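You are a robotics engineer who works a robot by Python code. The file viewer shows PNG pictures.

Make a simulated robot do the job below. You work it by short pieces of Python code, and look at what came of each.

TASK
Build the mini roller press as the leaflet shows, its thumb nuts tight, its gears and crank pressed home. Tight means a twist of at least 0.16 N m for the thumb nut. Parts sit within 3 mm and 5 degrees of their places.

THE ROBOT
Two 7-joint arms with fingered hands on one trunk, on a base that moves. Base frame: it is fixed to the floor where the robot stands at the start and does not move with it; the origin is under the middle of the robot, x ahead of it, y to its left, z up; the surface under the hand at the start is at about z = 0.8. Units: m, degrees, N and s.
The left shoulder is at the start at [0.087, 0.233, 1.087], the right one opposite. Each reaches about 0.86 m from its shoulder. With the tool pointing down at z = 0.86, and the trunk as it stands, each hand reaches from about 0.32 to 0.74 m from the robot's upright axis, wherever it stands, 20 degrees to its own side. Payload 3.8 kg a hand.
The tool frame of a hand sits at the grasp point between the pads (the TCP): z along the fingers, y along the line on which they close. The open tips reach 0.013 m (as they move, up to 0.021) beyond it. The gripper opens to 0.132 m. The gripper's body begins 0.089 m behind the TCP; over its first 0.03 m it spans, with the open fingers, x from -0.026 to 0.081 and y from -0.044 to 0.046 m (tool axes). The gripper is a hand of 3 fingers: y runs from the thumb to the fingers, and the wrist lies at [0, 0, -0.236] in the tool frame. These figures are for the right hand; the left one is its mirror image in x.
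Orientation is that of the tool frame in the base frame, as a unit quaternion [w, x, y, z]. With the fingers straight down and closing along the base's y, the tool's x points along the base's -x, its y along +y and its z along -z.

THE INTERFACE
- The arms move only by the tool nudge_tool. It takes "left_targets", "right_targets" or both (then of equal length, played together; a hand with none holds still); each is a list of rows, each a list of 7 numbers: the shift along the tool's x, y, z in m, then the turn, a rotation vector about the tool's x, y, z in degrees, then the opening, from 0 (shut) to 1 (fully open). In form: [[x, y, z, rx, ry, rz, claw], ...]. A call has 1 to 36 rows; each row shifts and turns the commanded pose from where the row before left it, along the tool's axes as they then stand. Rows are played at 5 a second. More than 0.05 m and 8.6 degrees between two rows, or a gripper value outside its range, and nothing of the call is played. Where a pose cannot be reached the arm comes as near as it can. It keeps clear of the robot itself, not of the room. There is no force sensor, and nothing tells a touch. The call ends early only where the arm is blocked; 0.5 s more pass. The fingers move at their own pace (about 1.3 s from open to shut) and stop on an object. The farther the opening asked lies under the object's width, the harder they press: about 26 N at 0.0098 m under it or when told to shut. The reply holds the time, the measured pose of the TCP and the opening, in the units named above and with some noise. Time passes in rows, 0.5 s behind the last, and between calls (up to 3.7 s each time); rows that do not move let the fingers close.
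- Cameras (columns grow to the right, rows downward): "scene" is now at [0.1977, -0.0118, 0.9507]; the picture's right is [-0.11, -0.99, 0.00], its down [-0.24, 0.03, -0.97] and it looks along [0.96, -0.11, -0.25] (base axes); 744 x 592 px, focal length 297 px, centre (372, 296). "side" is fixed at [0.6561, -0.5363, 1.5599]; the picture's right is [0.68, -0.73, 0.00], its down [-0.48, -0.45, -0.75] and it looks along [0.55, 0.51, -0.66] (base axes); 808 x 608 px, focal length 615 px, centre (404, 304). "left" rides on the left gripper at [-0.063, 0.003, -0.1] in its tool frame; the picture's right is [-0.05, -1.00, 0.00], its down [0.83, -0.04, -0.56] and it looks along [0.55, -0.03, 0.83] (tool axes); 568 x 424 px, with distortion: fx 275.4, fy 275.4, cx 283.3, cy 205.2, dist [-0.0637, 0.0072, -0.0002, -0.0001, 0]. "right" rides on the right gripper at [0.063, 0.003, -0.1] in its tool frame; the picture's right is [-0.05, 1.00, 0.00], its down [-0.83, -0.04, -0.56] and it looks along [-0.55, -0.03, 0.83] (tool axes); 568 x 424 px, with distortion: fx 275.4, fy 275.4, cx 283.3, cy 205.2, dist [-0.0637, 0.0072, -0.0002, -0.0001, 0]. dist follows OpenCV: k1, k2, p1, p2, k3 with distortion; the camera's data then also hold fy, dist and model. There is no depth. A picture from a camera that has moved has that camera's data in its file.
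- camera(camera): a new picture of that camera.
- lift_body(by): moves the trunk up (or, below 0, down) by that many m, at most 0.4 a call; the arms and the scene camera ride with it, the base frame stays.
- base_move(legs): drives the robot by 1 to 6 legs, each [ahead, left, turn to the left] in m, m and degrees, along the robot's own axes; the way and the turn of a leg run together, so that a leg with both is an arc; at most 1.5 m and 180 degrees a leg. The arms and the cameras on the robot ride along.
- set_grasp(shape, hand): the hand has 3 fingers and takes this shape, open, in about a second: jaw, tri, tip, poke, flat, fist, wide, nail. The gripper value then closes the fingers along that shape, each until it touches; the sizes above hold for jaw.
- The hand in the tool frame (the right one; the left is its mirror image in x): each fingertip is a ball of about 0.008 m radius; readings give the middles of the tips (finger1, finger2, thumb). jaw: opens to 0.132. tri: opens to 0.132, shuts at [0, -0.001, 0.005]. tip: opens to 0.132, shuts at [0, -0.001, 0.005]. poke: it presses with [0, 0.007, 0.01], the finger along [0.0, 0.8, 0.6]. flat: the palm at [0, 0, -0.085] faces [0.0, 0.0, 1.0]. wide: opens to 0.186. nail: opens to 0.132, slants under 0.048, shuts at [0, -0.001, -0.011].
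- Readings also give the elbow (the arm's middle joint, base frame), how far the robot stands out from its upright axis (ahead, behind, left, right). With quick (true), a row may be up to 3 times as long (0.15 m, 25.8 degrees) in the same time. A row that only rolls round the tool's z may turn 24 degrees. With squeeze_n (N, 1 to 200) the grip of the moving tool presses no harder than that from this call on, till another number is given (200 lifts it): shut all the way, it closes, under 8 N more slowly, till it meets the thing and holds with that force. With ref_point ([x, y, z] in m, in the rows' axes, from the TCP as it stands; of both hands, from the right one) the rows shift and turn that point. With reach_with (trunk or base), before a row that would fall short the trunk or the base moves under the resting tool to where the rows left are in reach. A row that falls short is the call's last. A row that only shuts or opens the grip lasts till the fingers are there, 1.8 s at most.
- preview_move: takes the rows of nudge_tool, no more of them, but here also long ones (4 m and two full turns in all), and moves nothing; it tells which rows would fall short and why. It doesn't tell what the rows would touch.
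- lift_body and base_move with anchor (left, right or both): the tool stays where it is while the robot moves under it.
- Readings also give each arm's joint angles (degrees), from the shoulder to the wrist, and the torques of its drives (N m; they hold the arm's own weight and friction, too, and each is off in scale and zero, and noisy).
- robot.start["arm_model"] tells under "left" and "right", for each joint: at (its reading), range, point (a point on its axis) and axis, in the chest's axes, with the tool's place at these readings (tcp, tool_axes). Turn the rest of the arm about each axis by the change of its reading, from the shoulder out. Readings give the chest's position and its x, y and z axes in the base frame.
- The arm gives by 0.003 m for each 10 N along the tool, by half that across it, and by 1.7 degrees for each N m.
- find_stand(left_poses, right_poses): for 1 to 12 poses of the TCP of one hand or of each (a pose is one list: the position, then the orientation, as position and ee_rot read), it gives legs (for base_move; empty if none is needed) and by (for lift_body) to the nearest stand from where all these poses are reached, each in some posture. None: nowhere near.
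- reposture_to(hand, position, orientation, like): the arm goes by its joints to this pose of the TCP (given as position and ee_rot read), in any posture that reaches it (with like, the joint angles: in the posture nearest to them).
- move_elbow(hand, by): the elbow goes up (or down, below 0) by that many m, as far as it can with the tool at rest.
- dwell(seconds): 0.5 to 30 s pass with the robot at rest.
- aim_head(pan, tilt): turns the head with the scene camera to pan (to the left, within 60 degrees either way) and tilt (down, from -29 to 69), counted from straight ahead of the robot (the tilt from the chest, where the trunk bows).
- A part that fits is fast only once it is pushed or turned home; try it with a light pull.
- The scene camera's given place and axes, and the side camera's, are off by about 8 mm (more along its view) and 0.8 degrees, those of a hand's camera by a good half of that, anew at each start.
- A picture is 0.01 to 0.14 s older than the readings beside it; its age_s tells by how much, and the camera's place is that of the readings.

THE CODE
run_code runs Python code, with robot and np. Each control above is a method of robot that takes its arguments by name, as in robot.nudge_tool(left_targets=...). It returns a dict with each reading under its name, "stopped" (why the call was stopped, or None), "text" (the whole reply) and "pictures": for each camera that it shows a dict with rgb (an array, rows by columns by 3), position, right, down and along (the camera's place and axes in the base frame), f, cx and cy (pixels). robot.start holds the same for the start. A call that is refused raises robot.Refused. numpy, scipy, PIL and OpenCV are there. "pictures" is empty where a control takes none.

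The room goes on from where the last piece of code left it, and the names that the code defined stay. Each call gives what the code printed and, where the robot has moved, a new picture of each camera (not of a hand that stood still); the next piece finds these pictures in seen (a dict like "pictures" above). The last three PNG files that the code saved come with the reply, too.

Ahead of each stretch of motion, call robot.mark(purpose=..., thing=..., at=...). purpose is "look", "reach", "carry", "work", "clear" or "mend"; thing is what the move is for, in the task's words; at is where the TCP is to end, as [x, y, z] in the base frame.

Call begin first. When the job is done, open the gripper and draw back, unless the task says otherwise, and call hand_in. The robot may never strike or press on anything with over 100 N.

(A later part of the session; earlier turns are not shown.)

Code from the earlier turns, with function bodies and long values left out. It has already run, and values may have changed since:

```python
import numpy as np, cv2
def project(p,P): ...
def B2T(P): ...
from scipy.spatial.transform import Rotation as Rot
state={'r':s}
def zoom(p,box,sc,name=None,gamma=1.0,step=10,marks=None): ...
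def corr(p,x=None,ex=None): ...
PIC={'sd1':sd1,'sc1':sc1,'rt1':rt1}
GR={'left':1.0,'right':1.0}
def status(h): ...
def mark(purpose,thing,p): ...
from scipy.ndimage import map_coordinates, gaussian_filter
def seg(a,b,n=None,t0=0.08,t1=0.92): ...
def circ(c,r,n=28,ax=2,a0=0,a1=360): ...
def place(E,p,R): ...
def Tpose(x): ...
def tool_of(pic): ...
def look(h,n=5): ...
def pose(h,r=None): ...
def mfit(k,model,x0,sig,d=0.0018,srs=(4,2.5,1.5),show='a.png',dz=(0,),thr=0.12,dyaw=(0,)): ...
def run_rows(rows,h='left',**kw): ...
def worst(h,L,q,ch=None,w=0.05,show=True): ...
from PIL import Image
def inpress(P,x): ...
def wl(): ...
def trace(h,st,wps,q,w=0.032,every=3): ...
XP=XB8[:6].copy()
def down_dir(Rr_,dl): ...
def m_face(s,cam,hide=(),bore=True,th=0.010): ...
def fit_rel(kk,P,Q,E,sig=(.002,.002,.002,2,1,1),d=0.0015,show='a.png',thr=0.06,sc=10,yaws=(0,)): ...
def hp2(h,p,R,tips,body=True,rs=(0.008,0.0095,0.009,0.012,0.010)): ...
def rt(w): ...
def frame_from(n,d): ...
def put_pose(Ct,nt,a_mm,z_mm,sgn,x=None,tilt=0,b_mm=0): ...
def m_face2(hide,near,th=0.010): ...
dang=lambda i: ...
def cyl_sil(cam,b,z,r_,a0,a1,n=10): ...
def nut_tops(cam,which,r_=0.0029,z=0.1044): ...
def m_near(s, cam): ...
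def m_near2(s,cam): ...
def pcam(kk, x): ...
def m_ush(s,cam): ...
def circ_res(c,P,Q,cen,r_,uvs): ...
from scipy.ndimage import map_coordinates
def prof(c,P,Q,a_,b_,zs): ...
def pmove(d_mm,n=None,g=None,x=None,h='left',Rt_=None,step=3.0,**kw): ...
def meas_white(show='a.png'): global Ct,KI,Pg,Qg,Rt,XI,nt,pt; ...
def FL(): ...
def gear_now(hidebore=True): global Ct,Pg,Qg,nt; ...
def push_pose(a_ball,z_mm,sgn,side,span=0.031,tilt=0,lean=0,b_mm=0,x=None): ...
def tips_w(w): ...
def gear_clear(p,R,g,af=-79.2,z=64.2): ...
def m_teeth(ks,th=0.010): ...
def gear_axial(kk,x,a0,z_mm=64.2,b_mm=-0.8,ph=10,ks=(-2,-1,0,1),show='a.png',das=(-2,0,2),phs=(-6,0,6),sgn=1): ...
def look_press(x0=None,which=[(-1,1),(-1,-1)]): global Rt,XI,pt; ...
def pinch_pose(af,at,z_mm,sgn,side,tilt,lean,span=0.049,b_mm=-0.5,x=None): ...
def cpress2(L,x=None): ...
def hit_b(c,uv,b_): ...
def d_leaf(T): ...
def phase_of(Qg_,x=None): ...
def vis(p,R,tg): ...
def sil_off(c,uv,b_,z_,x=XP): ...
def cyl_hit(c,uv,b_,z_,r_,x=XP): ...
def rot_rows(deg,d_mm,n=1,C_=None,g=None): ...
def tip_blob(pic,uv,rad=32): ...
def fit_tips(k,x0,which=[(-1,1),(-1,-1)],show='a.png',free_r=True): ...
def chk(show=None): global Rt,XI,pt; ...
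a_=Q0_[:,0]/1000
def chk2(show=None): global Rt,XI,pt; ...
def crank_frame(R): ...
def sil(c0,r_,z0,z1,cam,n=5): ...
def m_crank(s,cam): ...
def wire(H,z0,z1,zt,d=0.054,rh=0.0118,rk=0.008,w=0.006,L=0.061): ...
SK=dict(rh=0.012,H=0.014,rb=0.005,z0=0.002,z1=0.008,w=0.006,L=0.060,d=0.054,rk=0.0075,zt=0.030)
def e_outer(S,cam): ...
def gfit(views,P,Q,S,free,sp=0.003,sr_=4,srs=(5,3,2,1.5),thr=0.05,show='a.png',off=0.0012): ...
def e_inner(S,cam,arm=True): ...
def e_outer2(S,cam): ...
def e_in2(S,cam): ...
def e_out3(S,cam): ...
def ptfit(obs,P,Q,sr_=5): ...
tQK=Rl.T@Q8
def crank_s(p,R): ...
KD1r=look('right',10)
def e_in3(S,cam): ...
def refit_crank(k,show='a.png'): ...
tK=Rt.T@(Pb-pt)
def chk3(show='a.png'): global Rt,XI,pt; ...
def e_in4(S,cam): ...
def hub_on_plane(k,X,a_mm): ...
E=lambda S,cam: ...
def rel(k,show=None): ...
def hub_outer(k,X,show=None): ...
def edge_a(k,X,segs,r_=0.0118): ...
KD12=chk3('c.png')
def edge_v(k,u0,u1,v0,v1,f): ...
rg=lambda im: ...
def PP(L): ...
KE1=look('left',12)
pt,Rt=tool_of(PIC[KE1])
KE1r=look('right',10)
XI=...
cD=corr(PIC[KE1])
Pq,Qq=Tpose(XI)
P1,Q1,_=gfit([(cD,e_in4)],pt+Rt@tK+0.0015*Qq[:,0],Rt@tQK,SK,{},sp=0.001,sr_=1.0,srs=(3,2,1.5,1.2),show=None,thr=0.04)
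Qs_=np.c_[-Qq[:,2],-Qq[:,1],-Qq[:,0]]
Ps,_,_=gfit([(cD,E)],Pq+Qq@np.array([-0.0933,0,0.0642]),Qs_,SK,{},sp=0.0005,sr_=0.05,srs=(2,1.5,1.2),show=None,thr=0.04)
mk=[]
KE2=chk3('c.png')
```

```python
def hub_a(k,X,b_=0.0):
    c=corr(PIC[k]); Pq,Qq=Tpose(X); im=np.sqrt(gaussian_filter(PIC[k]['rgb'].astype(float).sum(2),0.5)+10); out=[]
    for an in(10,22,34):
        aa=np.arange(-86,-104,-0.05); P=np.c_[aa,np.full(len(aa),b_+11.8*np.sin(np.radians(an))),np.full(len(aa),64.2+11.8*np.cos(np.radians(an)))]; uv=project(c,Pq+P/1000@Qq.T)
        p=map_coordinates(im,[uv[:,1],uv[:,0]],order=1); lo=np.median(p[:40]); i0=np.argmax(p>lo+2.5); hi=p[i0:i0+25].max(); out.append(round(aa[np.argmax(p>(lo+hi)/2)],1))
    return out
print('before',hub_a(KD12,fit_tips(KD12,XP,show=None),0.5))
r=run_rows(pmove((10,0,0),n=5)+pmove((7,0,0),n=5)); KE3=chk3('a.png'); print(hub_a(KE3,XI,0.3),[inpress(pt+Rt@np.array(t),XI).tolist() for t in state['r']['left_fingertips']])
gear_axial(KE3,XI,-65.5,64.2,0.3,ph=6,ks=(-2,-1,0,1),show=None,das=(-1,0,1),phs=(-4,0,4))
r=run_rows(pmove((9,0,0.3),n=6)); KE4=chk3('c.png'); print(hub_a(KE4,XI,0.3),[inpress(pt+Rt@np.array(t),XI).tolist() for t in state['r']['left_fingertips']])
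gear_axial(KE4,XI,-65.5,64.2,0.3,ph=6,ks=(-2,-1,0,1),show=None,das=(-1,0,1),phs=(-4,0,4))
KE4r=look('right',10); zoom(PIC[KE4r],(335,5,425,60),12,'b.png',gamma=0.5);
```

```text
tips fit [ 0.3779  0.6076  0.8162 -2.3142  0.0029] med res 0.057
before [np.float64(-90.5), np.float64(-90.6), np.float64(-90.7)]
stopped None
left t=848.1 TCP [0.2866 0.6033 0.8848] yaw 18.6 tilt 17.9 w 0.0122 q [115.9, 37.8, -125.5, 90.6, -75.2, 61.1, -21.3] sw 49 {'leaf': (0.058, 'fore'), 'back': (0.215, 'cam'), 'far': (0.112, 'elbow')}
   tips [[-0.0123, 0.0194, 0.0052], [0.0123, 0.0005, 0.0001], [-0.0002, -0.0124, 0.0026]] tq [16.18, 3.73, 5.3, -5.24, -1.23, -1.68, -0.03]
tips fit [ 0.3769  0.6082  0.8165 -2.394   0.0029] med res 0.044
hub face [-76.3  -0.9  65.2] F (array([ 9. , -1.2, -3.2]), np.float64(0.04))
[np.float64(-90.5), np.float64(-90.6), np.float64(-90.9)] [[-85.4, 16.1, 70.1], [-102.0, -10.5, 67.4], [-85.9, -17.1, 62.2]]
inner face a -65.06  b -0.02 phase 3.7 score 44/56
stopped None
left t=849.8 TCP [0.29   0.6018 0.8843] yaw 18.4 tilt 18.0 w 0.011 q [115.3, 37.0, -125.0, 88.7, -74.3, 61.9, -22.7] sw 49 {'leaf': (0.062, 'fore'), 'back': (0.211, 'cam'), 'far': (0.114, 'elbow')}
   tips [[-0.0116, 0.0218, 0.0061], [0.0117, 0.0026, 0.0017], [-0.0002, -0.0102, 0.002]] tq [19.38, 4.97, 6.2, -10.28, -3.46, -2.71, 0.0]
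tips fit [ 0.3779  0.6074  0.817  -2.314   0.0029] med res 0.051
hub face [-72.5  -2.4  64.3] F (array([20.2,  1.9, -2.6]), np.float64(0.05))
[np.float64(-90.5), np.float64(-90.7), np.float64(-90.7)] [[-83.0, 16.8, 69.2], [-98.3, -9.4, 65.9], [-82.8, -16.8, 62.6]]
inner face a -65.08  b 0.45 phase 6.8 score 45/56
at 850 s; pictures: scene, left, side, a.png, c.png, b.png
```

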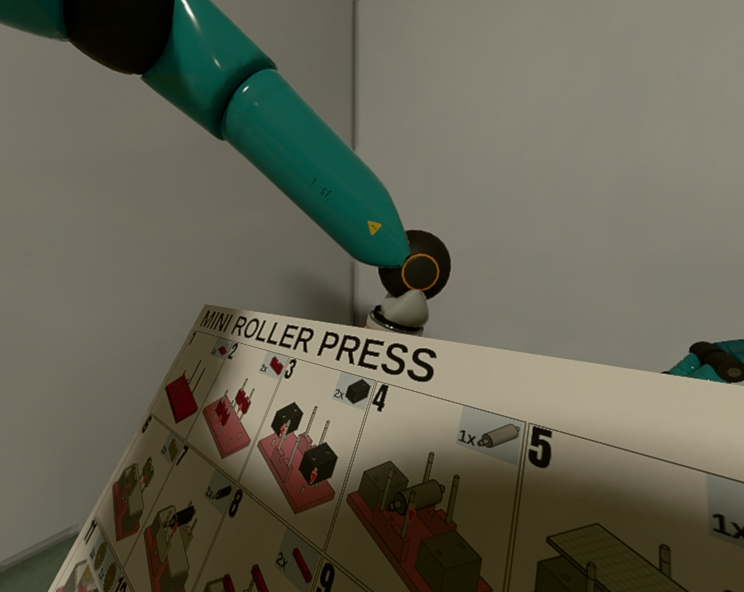

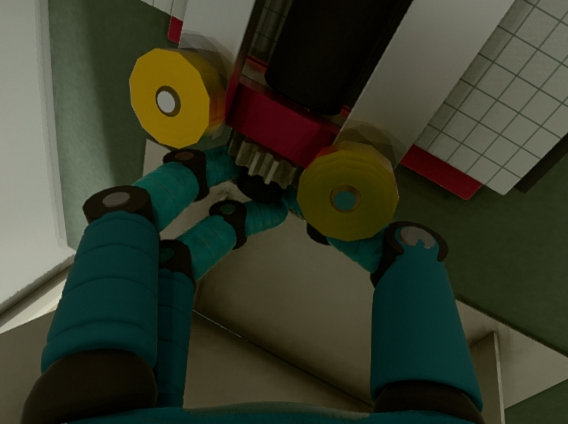

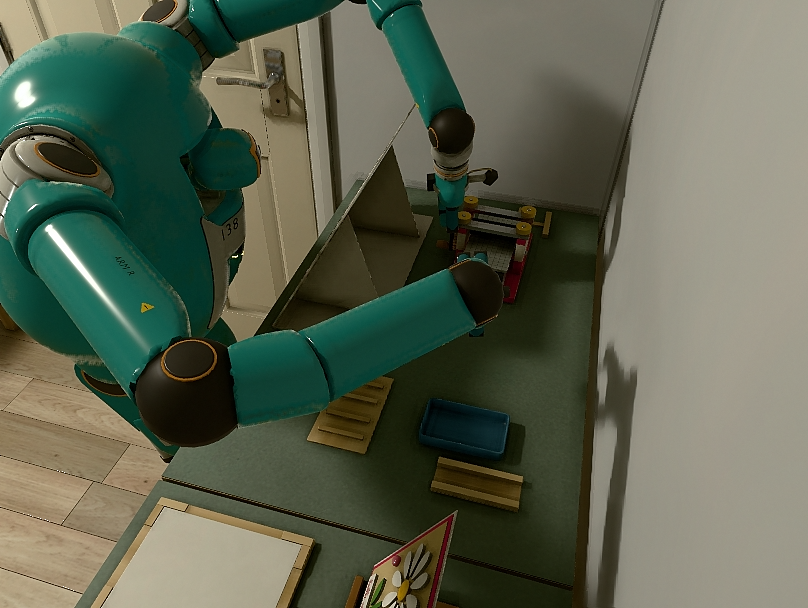

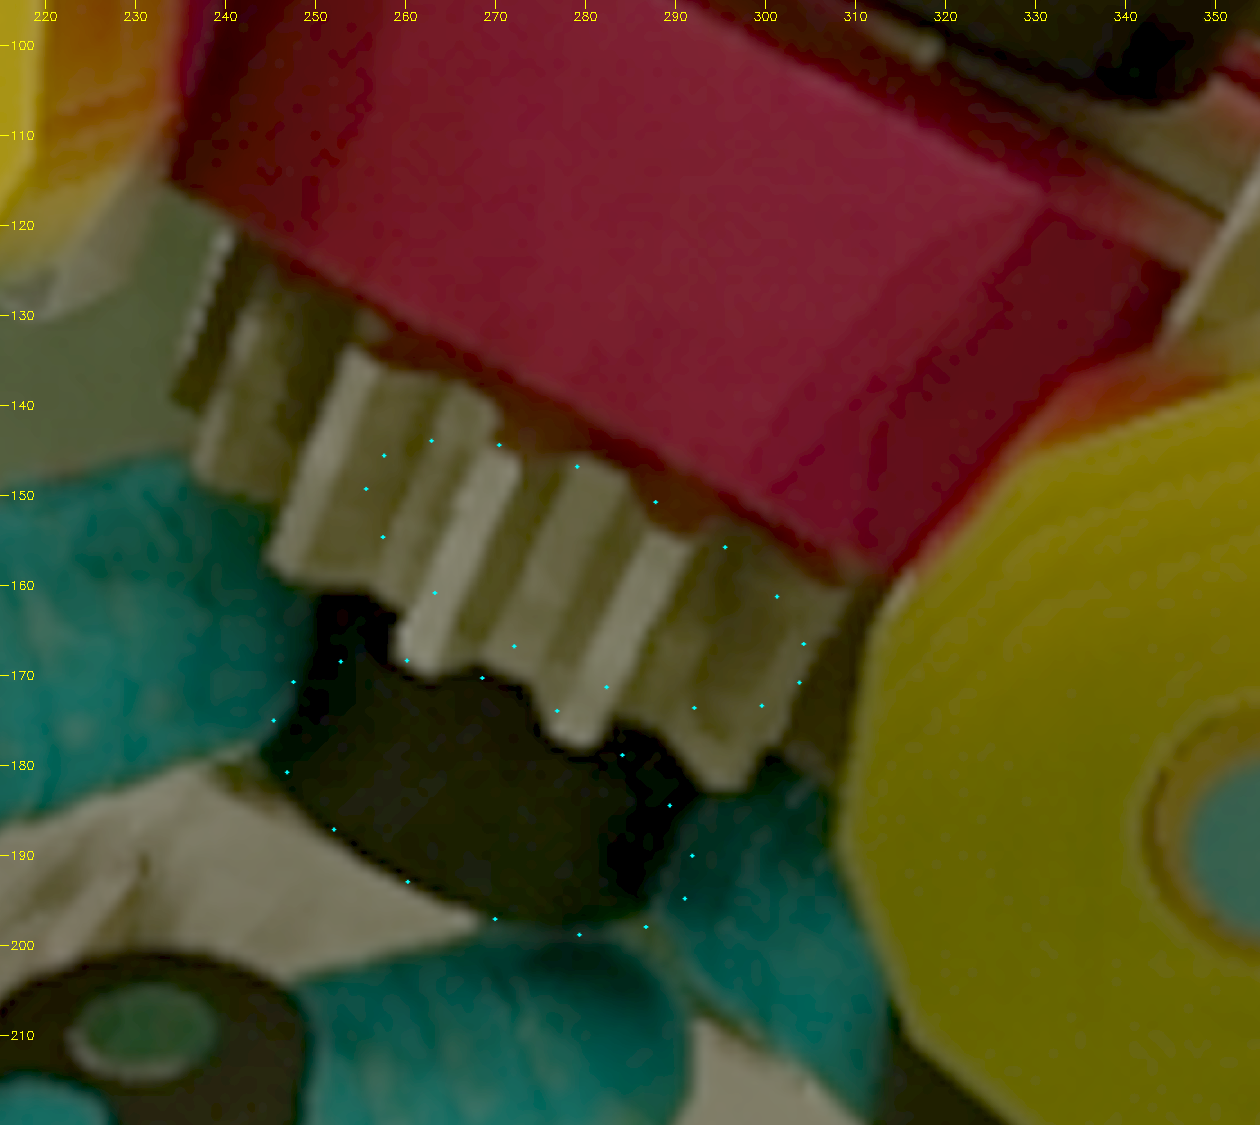

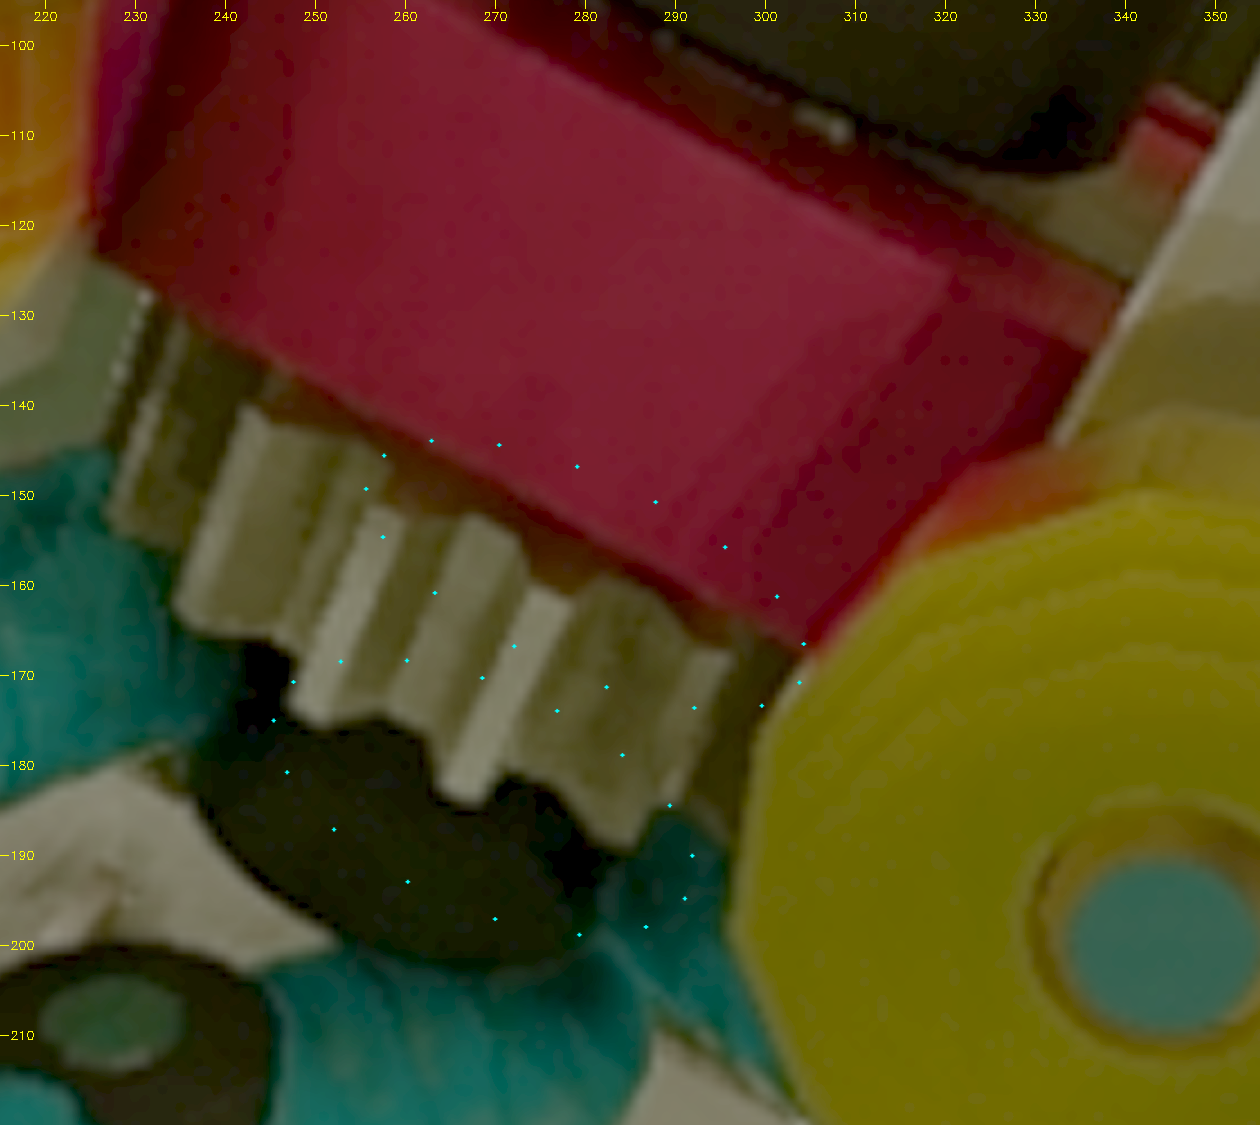

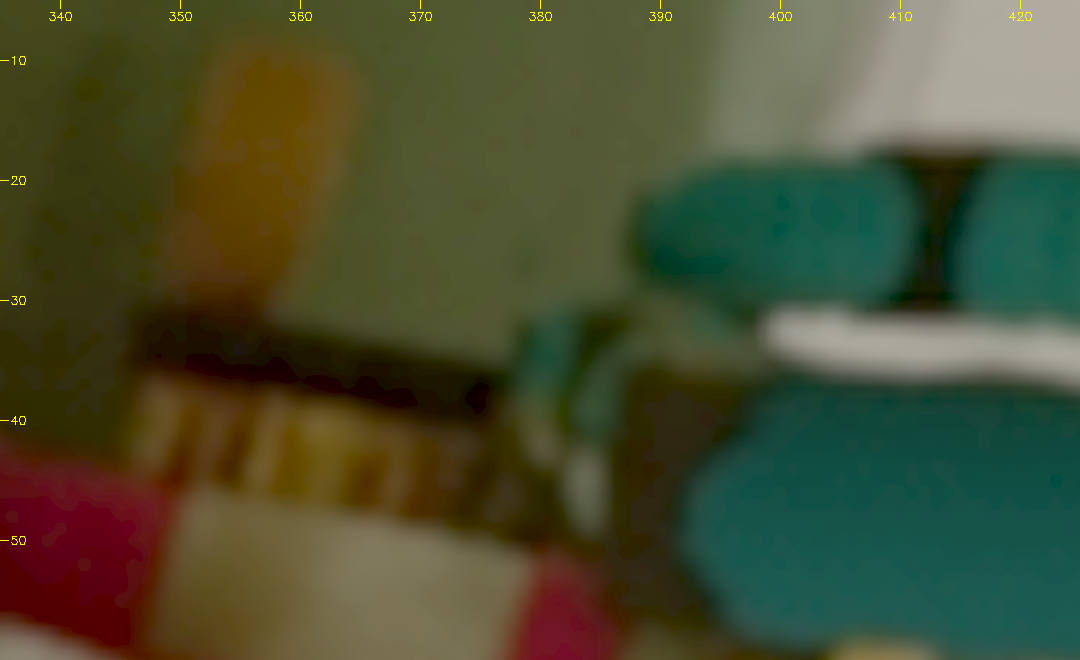

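```python
mark('work','crank',pt-6*a_)
def pull_look():
    k=chk3('c.png'); ga=gear_axial(k,XI,-66.5,64.2,0.3,ph=6,ks=(-2,-1,0,1),show=None,das=(-1.5,0,1.5),phs=(-4,0,4)); ha=hub_a(k,XI,0.3)
    print('hub',ha,'hub - gear %.1f (seat -25.55)'%(np.median(ha)-ga[0]),[inpress(pt+Rt@np.array(t),XI).tolist() for t in state['r']['left_fingertips']]); return k
r=run_rows(pmove((-11,0,-0.2),n=4)+pmove((-4,0,0),n=4)); KE5=pull_look()
```

```text
stopped None
left t=851.9 TCP [0.2871 0.6042 0.8846] yaw 18.3 tilt 17.8 w 0.0122 q [116.1, 38.3, -125.4, 91.6, -75.9, 60.7, -20.8] sw 49 {'leaf': (0.058, 'hand'), 'back': (0.215, 'cam'), 'far': (0.11, 'elbow')}
   tips [[-0.0128, 0.0208, 0.0057], [0.0117, 0.0022, 0.0011], [-0.0004, -0.0113, 0.0023]] tq [14.53, 4.48, 3.43, -2.1, 0.16, 0.74, 0.08]
tips fit [ 0.3769  0.6073  0.8164 -2.4222  0.0029] med res 0.044
hub face [-76.3  -1.3  65.2] F (array([-2.6,  0.9,  1.5]), np.float64(0.09))
inner face a -66.52  b 0.68 phase 10.2 score 38/56
hub [np.float64(-92.1), np.float64(-92.2), np.float64(-92.4)] hub - gear -25.7 (seat -25.55) [[-85.3, 17.3, 70.1], [-102.0, -8.8, 67.0], [-86.1, -16.5, 62.9]]
at 852 s; pictures: scene, left, side, c.png
```

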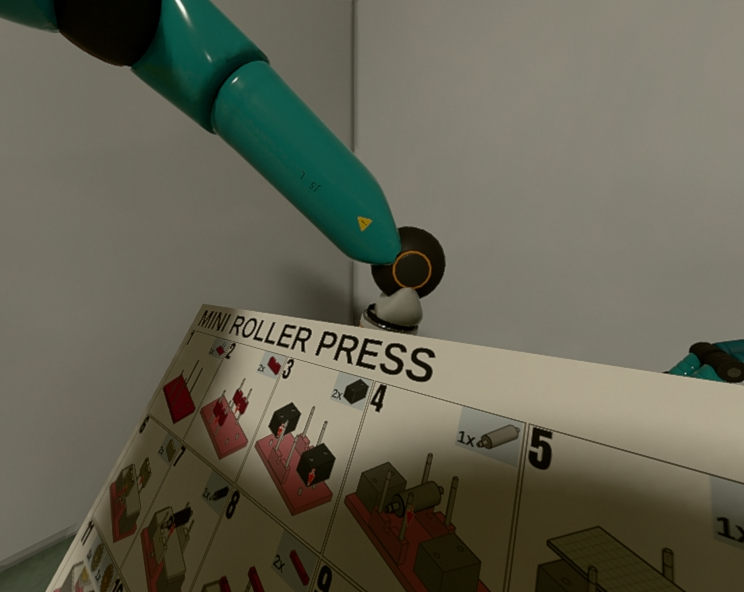

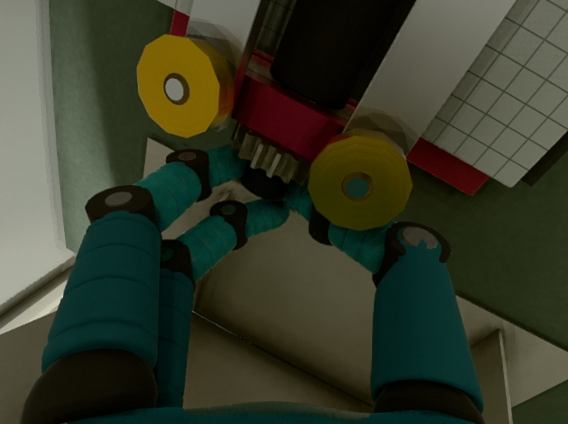

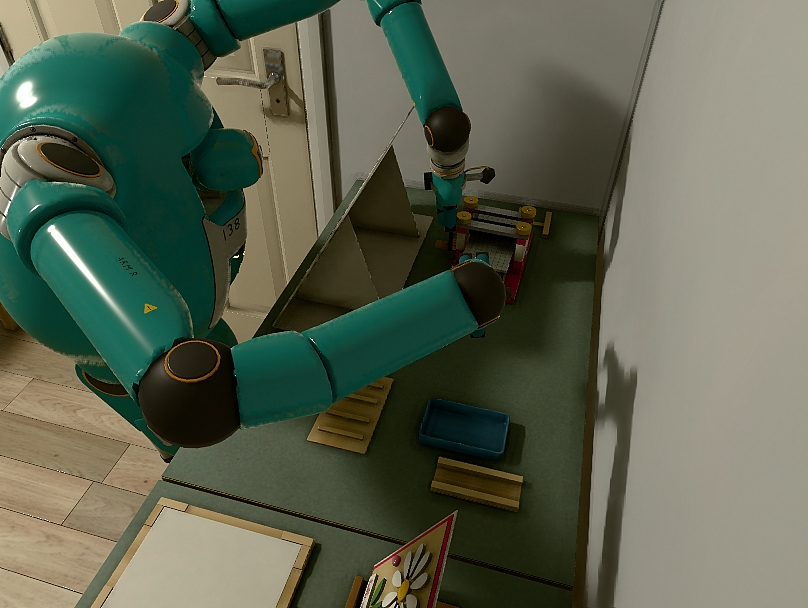

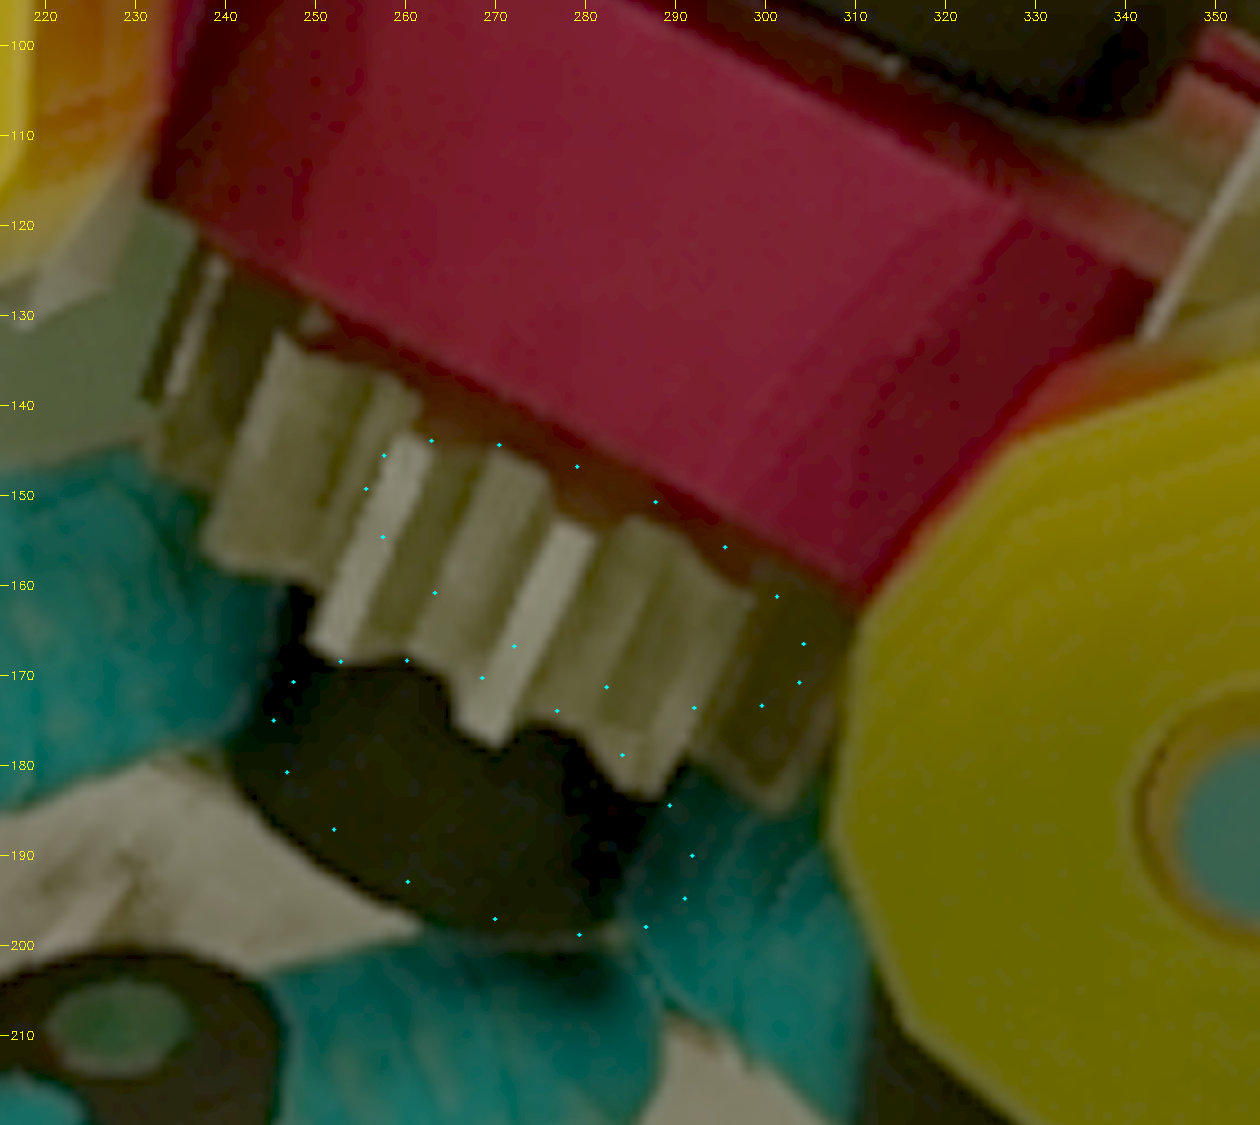

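```python
r=run_rows(pmove((-2.6,-0.4,-0.3),n=4)); KE6=pull_look()
```

```text
stopped None
left t=852.8 TCP [0.2848 0.6029 0.8844] yaw 18.4 tilt 17.7 w 0.0123 q [116.2, 38.4, -125.5, 92.2, -76.2, 60.5, -20.3] sw 49 {'leaf': (0.055, 'hand'), 'back': (0.218, 'cam'), 'far': (0.11, 'elbow')}
   tips [[-0.0128, 0.0208, 0.0057], [0.0117, 0.0022, 0.0011], [-0.0004, -0.0113, 0.0023]] tq [13.51, 3.34, 3.37, -0.94, 0.65, 0.7, 0.08]
tips fit [ 0.3781  0.6075  0.8167 -2.3638  0.0029] med res 0.041
hub face [-78.1  -1.6  65. ] F (array([-4.5, -0.5,  0.1]), np.float64(0.05))
inner face a -68.09  b 0.60 phase 10.2 score 45/56
hub [np.float64(-93.5), np.float64(-93.6), np.float64(-93.7)] hub - gear -25.5 (seat -25.55) [[-87.1, 17.0, 69.8], [-103.8, -9.0, 66.5], [-87.9, -16.8, 62.5]]
at 853 s; pictures: scene, side, c.png
```

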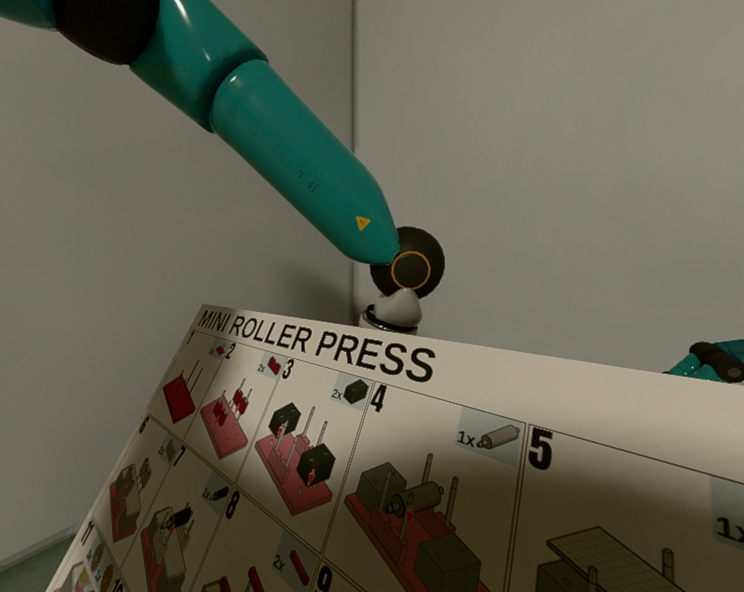

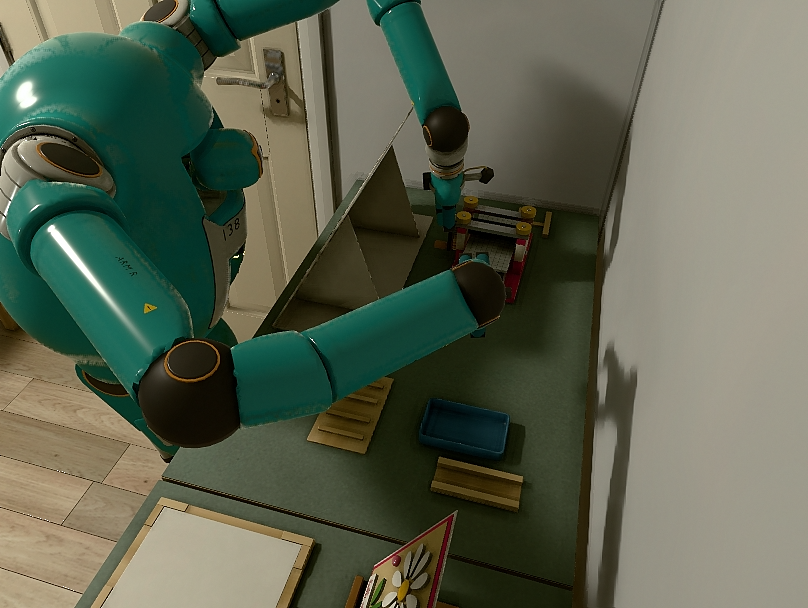

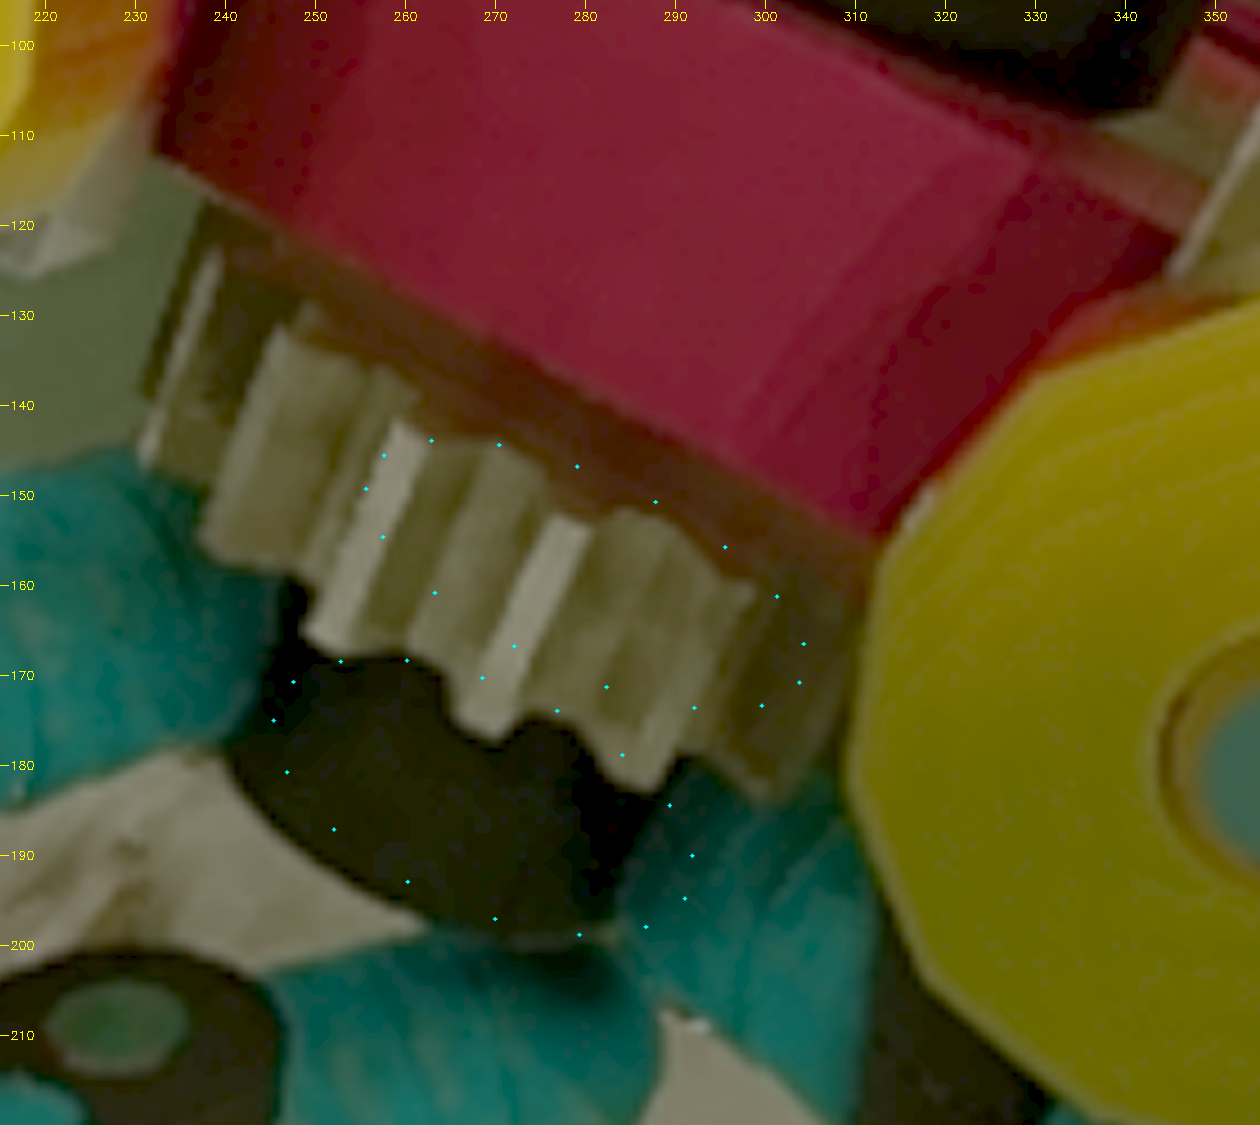

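```python
Pq,Qq=Tpose(XI); Cs=Rt.T@(Pq+Qq@np.array([-0.086,0.0005,0.0642])-pt)
rw,L_=rot_rows(-7.0,(4.6,0,0),n=5,C_=Cs)
tpn=state['r']['left_fingertips']; print(cpress2([l for l in hp2('left',L_[-1][0]-2.7*a_,L_[-1][1],tpn) if l[2] not in('tip','dl')],XI))
mark('work','crank',L_[-1][0])
r=run_rows(rw); KE7=pull_look(); KE7r=look('right',10)
```

```text
(0.0042, 'white', 'dist')
stopped None
left t=854.2 TCP [0.2857 0.602  0.8828] yaw 19.3 tilt 24.8 w 0.0125 q [117.0, 32.9, -127.4, 90.5, -78.2, 64.0, -15.9] sw 52 {'leaf': (0.052, 'fore'), 'back': (0.217, 'cam'), 'far': (0.138, 'elbow')}
   tips [[-0.0121, 0.0206, 0.0069], [0.0117, 0.0022, 0.0011], [-0.0003, -0.0096, 0.0022]] tq [15.16, 5.2, 3.98, -4.2, -0.52, 0.06, -0.04]
tips fit [ 0.3779  0.6076  0.8169 -2.3194  0.0029] med res 0.029
hub face [-76.2  -2.1  64.3] F (array([2.4, 1.4, 0.1]), np.float64(0.14))
inner face a -67.21  b 0.38 phase 6.0 score 41/56
hub [np.float64(-92.7), np.float64(-92.8), np.float64(-92.9)] hub - gear -25.6 (seat -25.55) [[-85.9, 15.9, 70.2], [-102.0, -9.6, 65.1], [-86.7, -15.5, 60.8]]
at 854 s; pictures: scene, left, side, c.png
```

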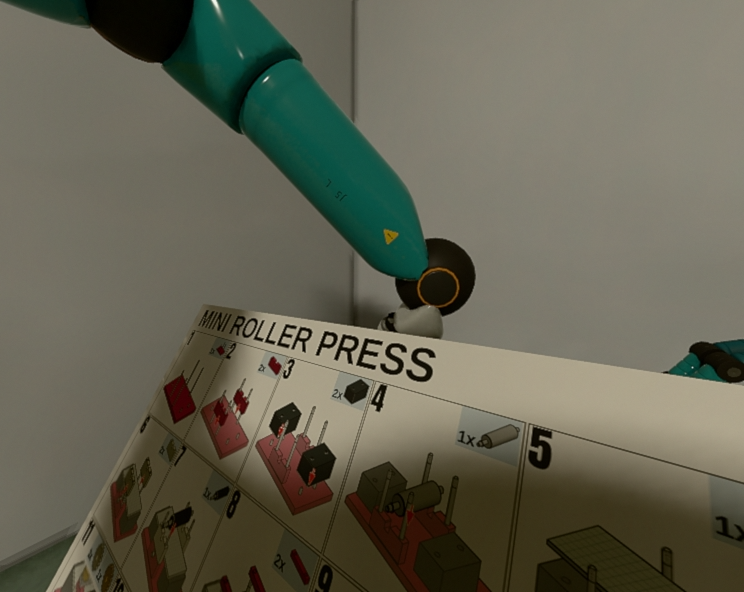

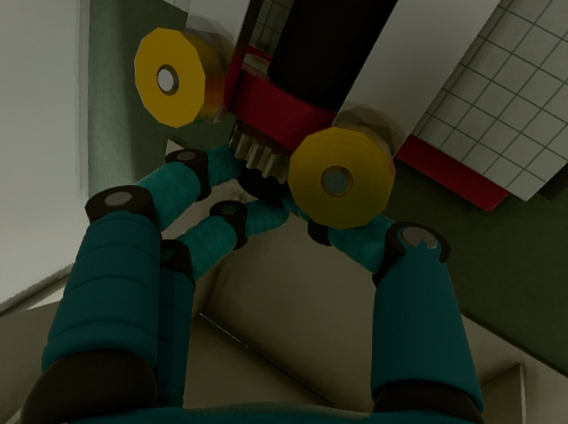

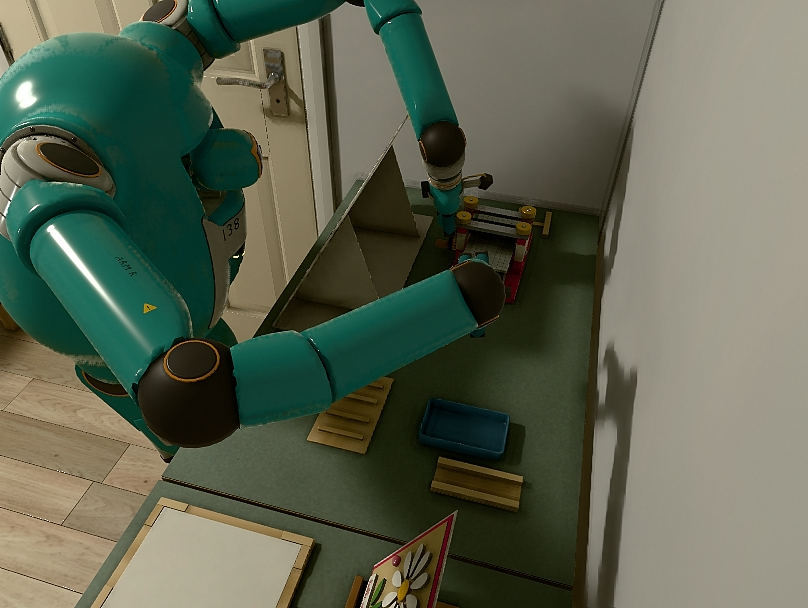

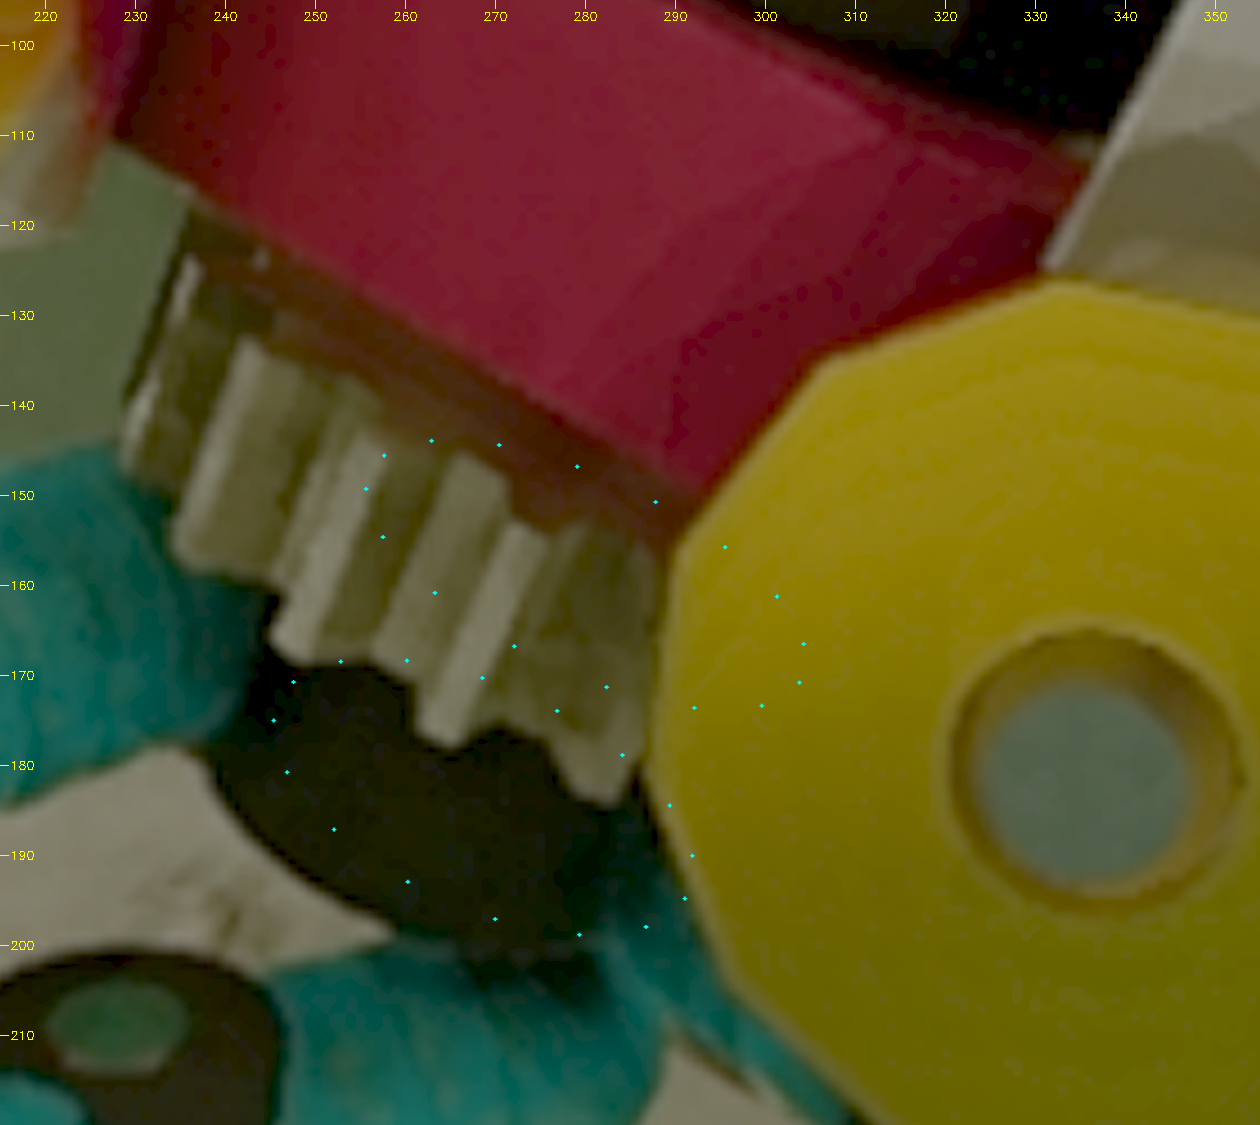

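```python
print(pt, Rt, GR)
print(Pq, Qq)
from PIL import Image
for c in ['left','right','scene']:
    r=robot.camera(camera=c)
    Image.fromarray(r['pictures'][c]['rgb']).save(f'/tmp/n_{c}.png')
print(r['text'])
```

```text
[1.45460482 0.07394668 0.88356566] [[-0.68051648  0.63086633  0.3726996 ]
 [ 0.72215991  0.66355028  0.19541258]
 [-0.12402571  0.4021302  -0.90714328]] {'left': 0.05, 'right': 0.23}
[ 1.50015159 -0.00461713  0.81669893] [[ 0.4200256   0.90751226  0.        ]
 [-0.90751226  0.4200256   0.        ]
 [ 0.          0.          1.        ]]
taken
at 854 s; pictures: n_left.png, n_right.png, n_scene.png
```

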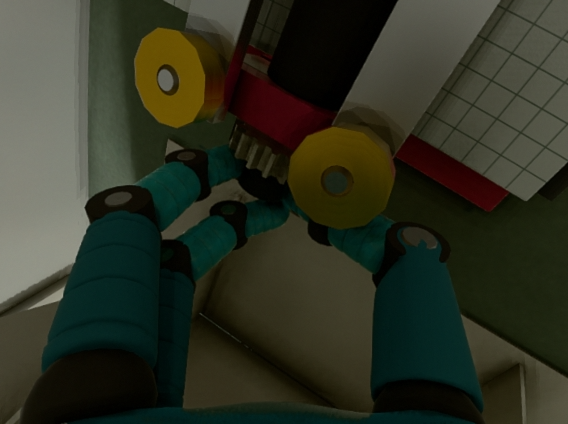

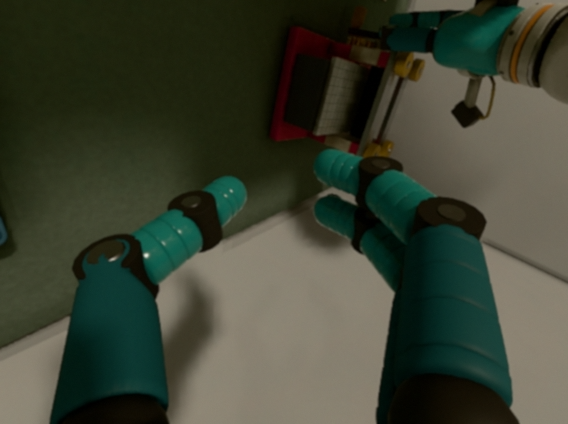

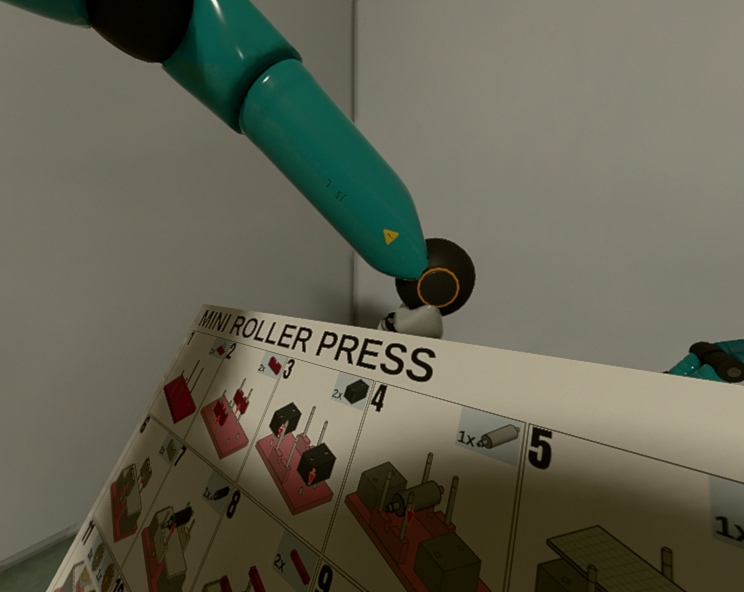

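```python
print(status('left'))
print(pose('left'))
Cs=Rt.T@(Pq+Qq@np.array([-0.086,0.0005,0.0642])-pt)
print('Cs',Cs)
rows=rot_rows(-4.5,(0.3,0,0),n=3,C_=Cs)
print(rows)
print(XP, XI)
```

```text
left t=854.2 TCP [0.2874 0.6029 0.8836] yaw 19.2 tilt 24.9 w 0.0125 q [117.0, 32.9, -127.4, 90.5, -78.2, 64.0, -15.9] sw 52 {'leaf': (0.052, 'fore'), 'back': (0.215, 'cam'), 'far': (0.138, 'elbow')}
   tips [[-0.0121, 0.0206, 0.0069], [0.0117, 0.0022, 0.0011], [-0.0003, -0.0096, 0.0022]] tq [15.16, 5.2, 3.98, -4.2, -0.52, 0.06, -0.04]
None
(array([1.45460482, 0.07394668, 0.88356566]), array([[-0.68051648,  0.63086633,  0.3726996 ],
       [ 0.72215991,  0.66355028,  0.19541258],
       [-0.12402571,  0.4021302 , -0.90714328]]))
Cs [-0.00661386  0.00495532  0.00604062]
([[-4.415113455566532e-05, -0.00018412277887363526, 0.00018060121802841538, -1.4109965655170877, -0.5079834525764721, -0.03227234121460624, 0.05], [-4.415113455579358e-05, -0.00018412277887355026, 0.00018060121802854987, -1.4109965655170842, -0.5079834525764743, -0.03227234121460589, 0.05], [-4.415113455578205e-05, -0.0001841227788735498, 0.00018060121802854947, -1.4109965655170886, -0.507983452576474, -0.0322723412146028, 0.05]], [(array([1.45458602, 0.07382792, 0.88333327]), array([[-0.67746951,  0.62104107,  0.39413584],
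       [ 0.72356383,  0.65902323,  0.20528947],
       [-0.13225148,  0.42425979, -0.895831  ]]), 0.05), (array([1.45457277, 0.0737117 , 0.8830992 ]), array([[-0.67422801,  0.61069305,  0.41529579],
       [ 0.72505737,  0.65425532,  0.21503905],
       [-0.14038662,  0.44609862, -0.88390476]]), 0.05), (array([1.45456509, 0.07359806, 0.88286363]), array([[-0.67079421,  0.59982937,  0.43616494],
       [ 0.72663951,  0.6492498 ,  0.22465465],
       [-0.14842555,  0.46763171, -0.87137273]]), 0.05)])
[ 0.37834651  0.60733007  0.8165     -2.46180729  0.          0.        ] [ 0.37787072  0.60755634  0.81693983 -2.31938622  0.          0.        ]
at 854 s; pictures: none, as the robot has not moved
```

```python
rows,L=rot_rows(-4.5,(0.3,0,0),n=3,C_=Cs)
q=np.array([117.0, 32.9, -127.4, 90.5, -78.2, 64.0, -15.9])
print(worst('left',L,q))
tips=np.array([[-0.0121, 0.0206, 0.0069], [0.0117, 0.0022, 0.0011], [-0.0003, -0.0096, 0.0022]])
for (p,R,g) in [(pt,Rt,0.05)]+L:
    print(np.round(B2T(p),4), [np.round(inpress(p+R@t,XI),4) for t in tips])
    try:
        print('   ',cpress2(hp2('left',p,R,tips),XI))
    except Exception as e: print('err',e)
print(tips_w(0.03), tips_w(0.04))
```

```text
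3 rows q [ 117.   30. -129.   89.  -79.   66.  -14.] max|q| [117.  33. 129.  90.  79.  66.  16.] sw 54 {'leaf': (0.055, 'fore', 2), 'back': (0.217, 'cam', 0), 'far': (0.167, 'elbow', 0), 'table': (0.054, 'tip', 2)}
[ 117.33362765   29.50633678 -128.62390354   89.14785188  -79.01334105   66.39753391  -13.62124375]
[0.2874 0.6029 0.8836] [array([-85.9,  15.9,  70.2]), array([-102. ,   -9.6,   65.1]), array([-86.7, -15.5,  60.8])]
    (-0.0007, 'white', 'dl')
[0.2875 0.6028 0.8833] [array([-85.8,  15.8,  70.6]), array([-101.9,   -9.7,   64.8]), array([-86.6, -15.4,  60.4])]
    (-0.0008, 'white', 'dl')
[0.2876 0.6028 0.8831] [array([-85.7,  15.6,  70.9]), array([-101.8,   -9.7,   64.5]), array([-86.5, -15.3,  60. ])]
    (-0.0009, 'white', 'dl')
[0.2877 0.6027 0.8829] [array([-85.6,  15.4,  71.3]), array([-101.7,   -9.7,   64.3]), array([-86.4, -15.2,  59.6])]
    (-0.001, 'white', 'dl')
[[-0.012, 0.023, 0.005], [0.012, 0.023, 0.005], [0, -0.024, 0.004]] [[-0.012, 0.028, 0.005], [0.012, 0.028, 0.005], [0, -0.028999999999999998, 0.004]]
at 854 s; pictures: none, as the robot has not moved
```

```python
mark("work","crank",L[-1][0])
r=run_rows(rows,'left')
status('left')
pt,Rt=pose('left')
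```

```text
stopped None
left t=855.3 TCP [0.2862 0.6019 0.8824] yaw 20.0 tilt 28.9 w 0.0125 q [116.3, 31.3, -126.0, 90.2, -81.3, 68.1, -12.8] sw 51 {'leaf': (0.047, 'fore'), 'back': (0.217, 'cam'), 'far': (0.145, 'elbow')}
   tips [[-0.0121, 0.0206, 0.0069], [0.0117, 0.0022, 0.0011], [-0.0003, -0.0096, 0.0022]] tq [15.03, 4.42, 3.78, -3.71, -0.49, 0.31, 0.05]
left t=855.3 TCP [0.2862 0.6019 0.8824] yaw 20.0 tilt 28.9 w 0.0125 q [116.3, 31.3, -126.0, 90.2, -81.3, 68.1, -12.8] sw 51 {'leaf': (0.047, 'fore'), 'back': (0.217, 'cam'), 'far': (0.145, 'elbow')}
   tips [[-0.0121, 0.0206, 0.0069], [0.0117, 0.0022, 0.0011], [-0.0003, -0.0096, 0.0022]] tq [15.03, 4.42, 3.78, -3.71, -0.49, 0.31, 0.05]
at 855 s; pictures: scene, left, side
```

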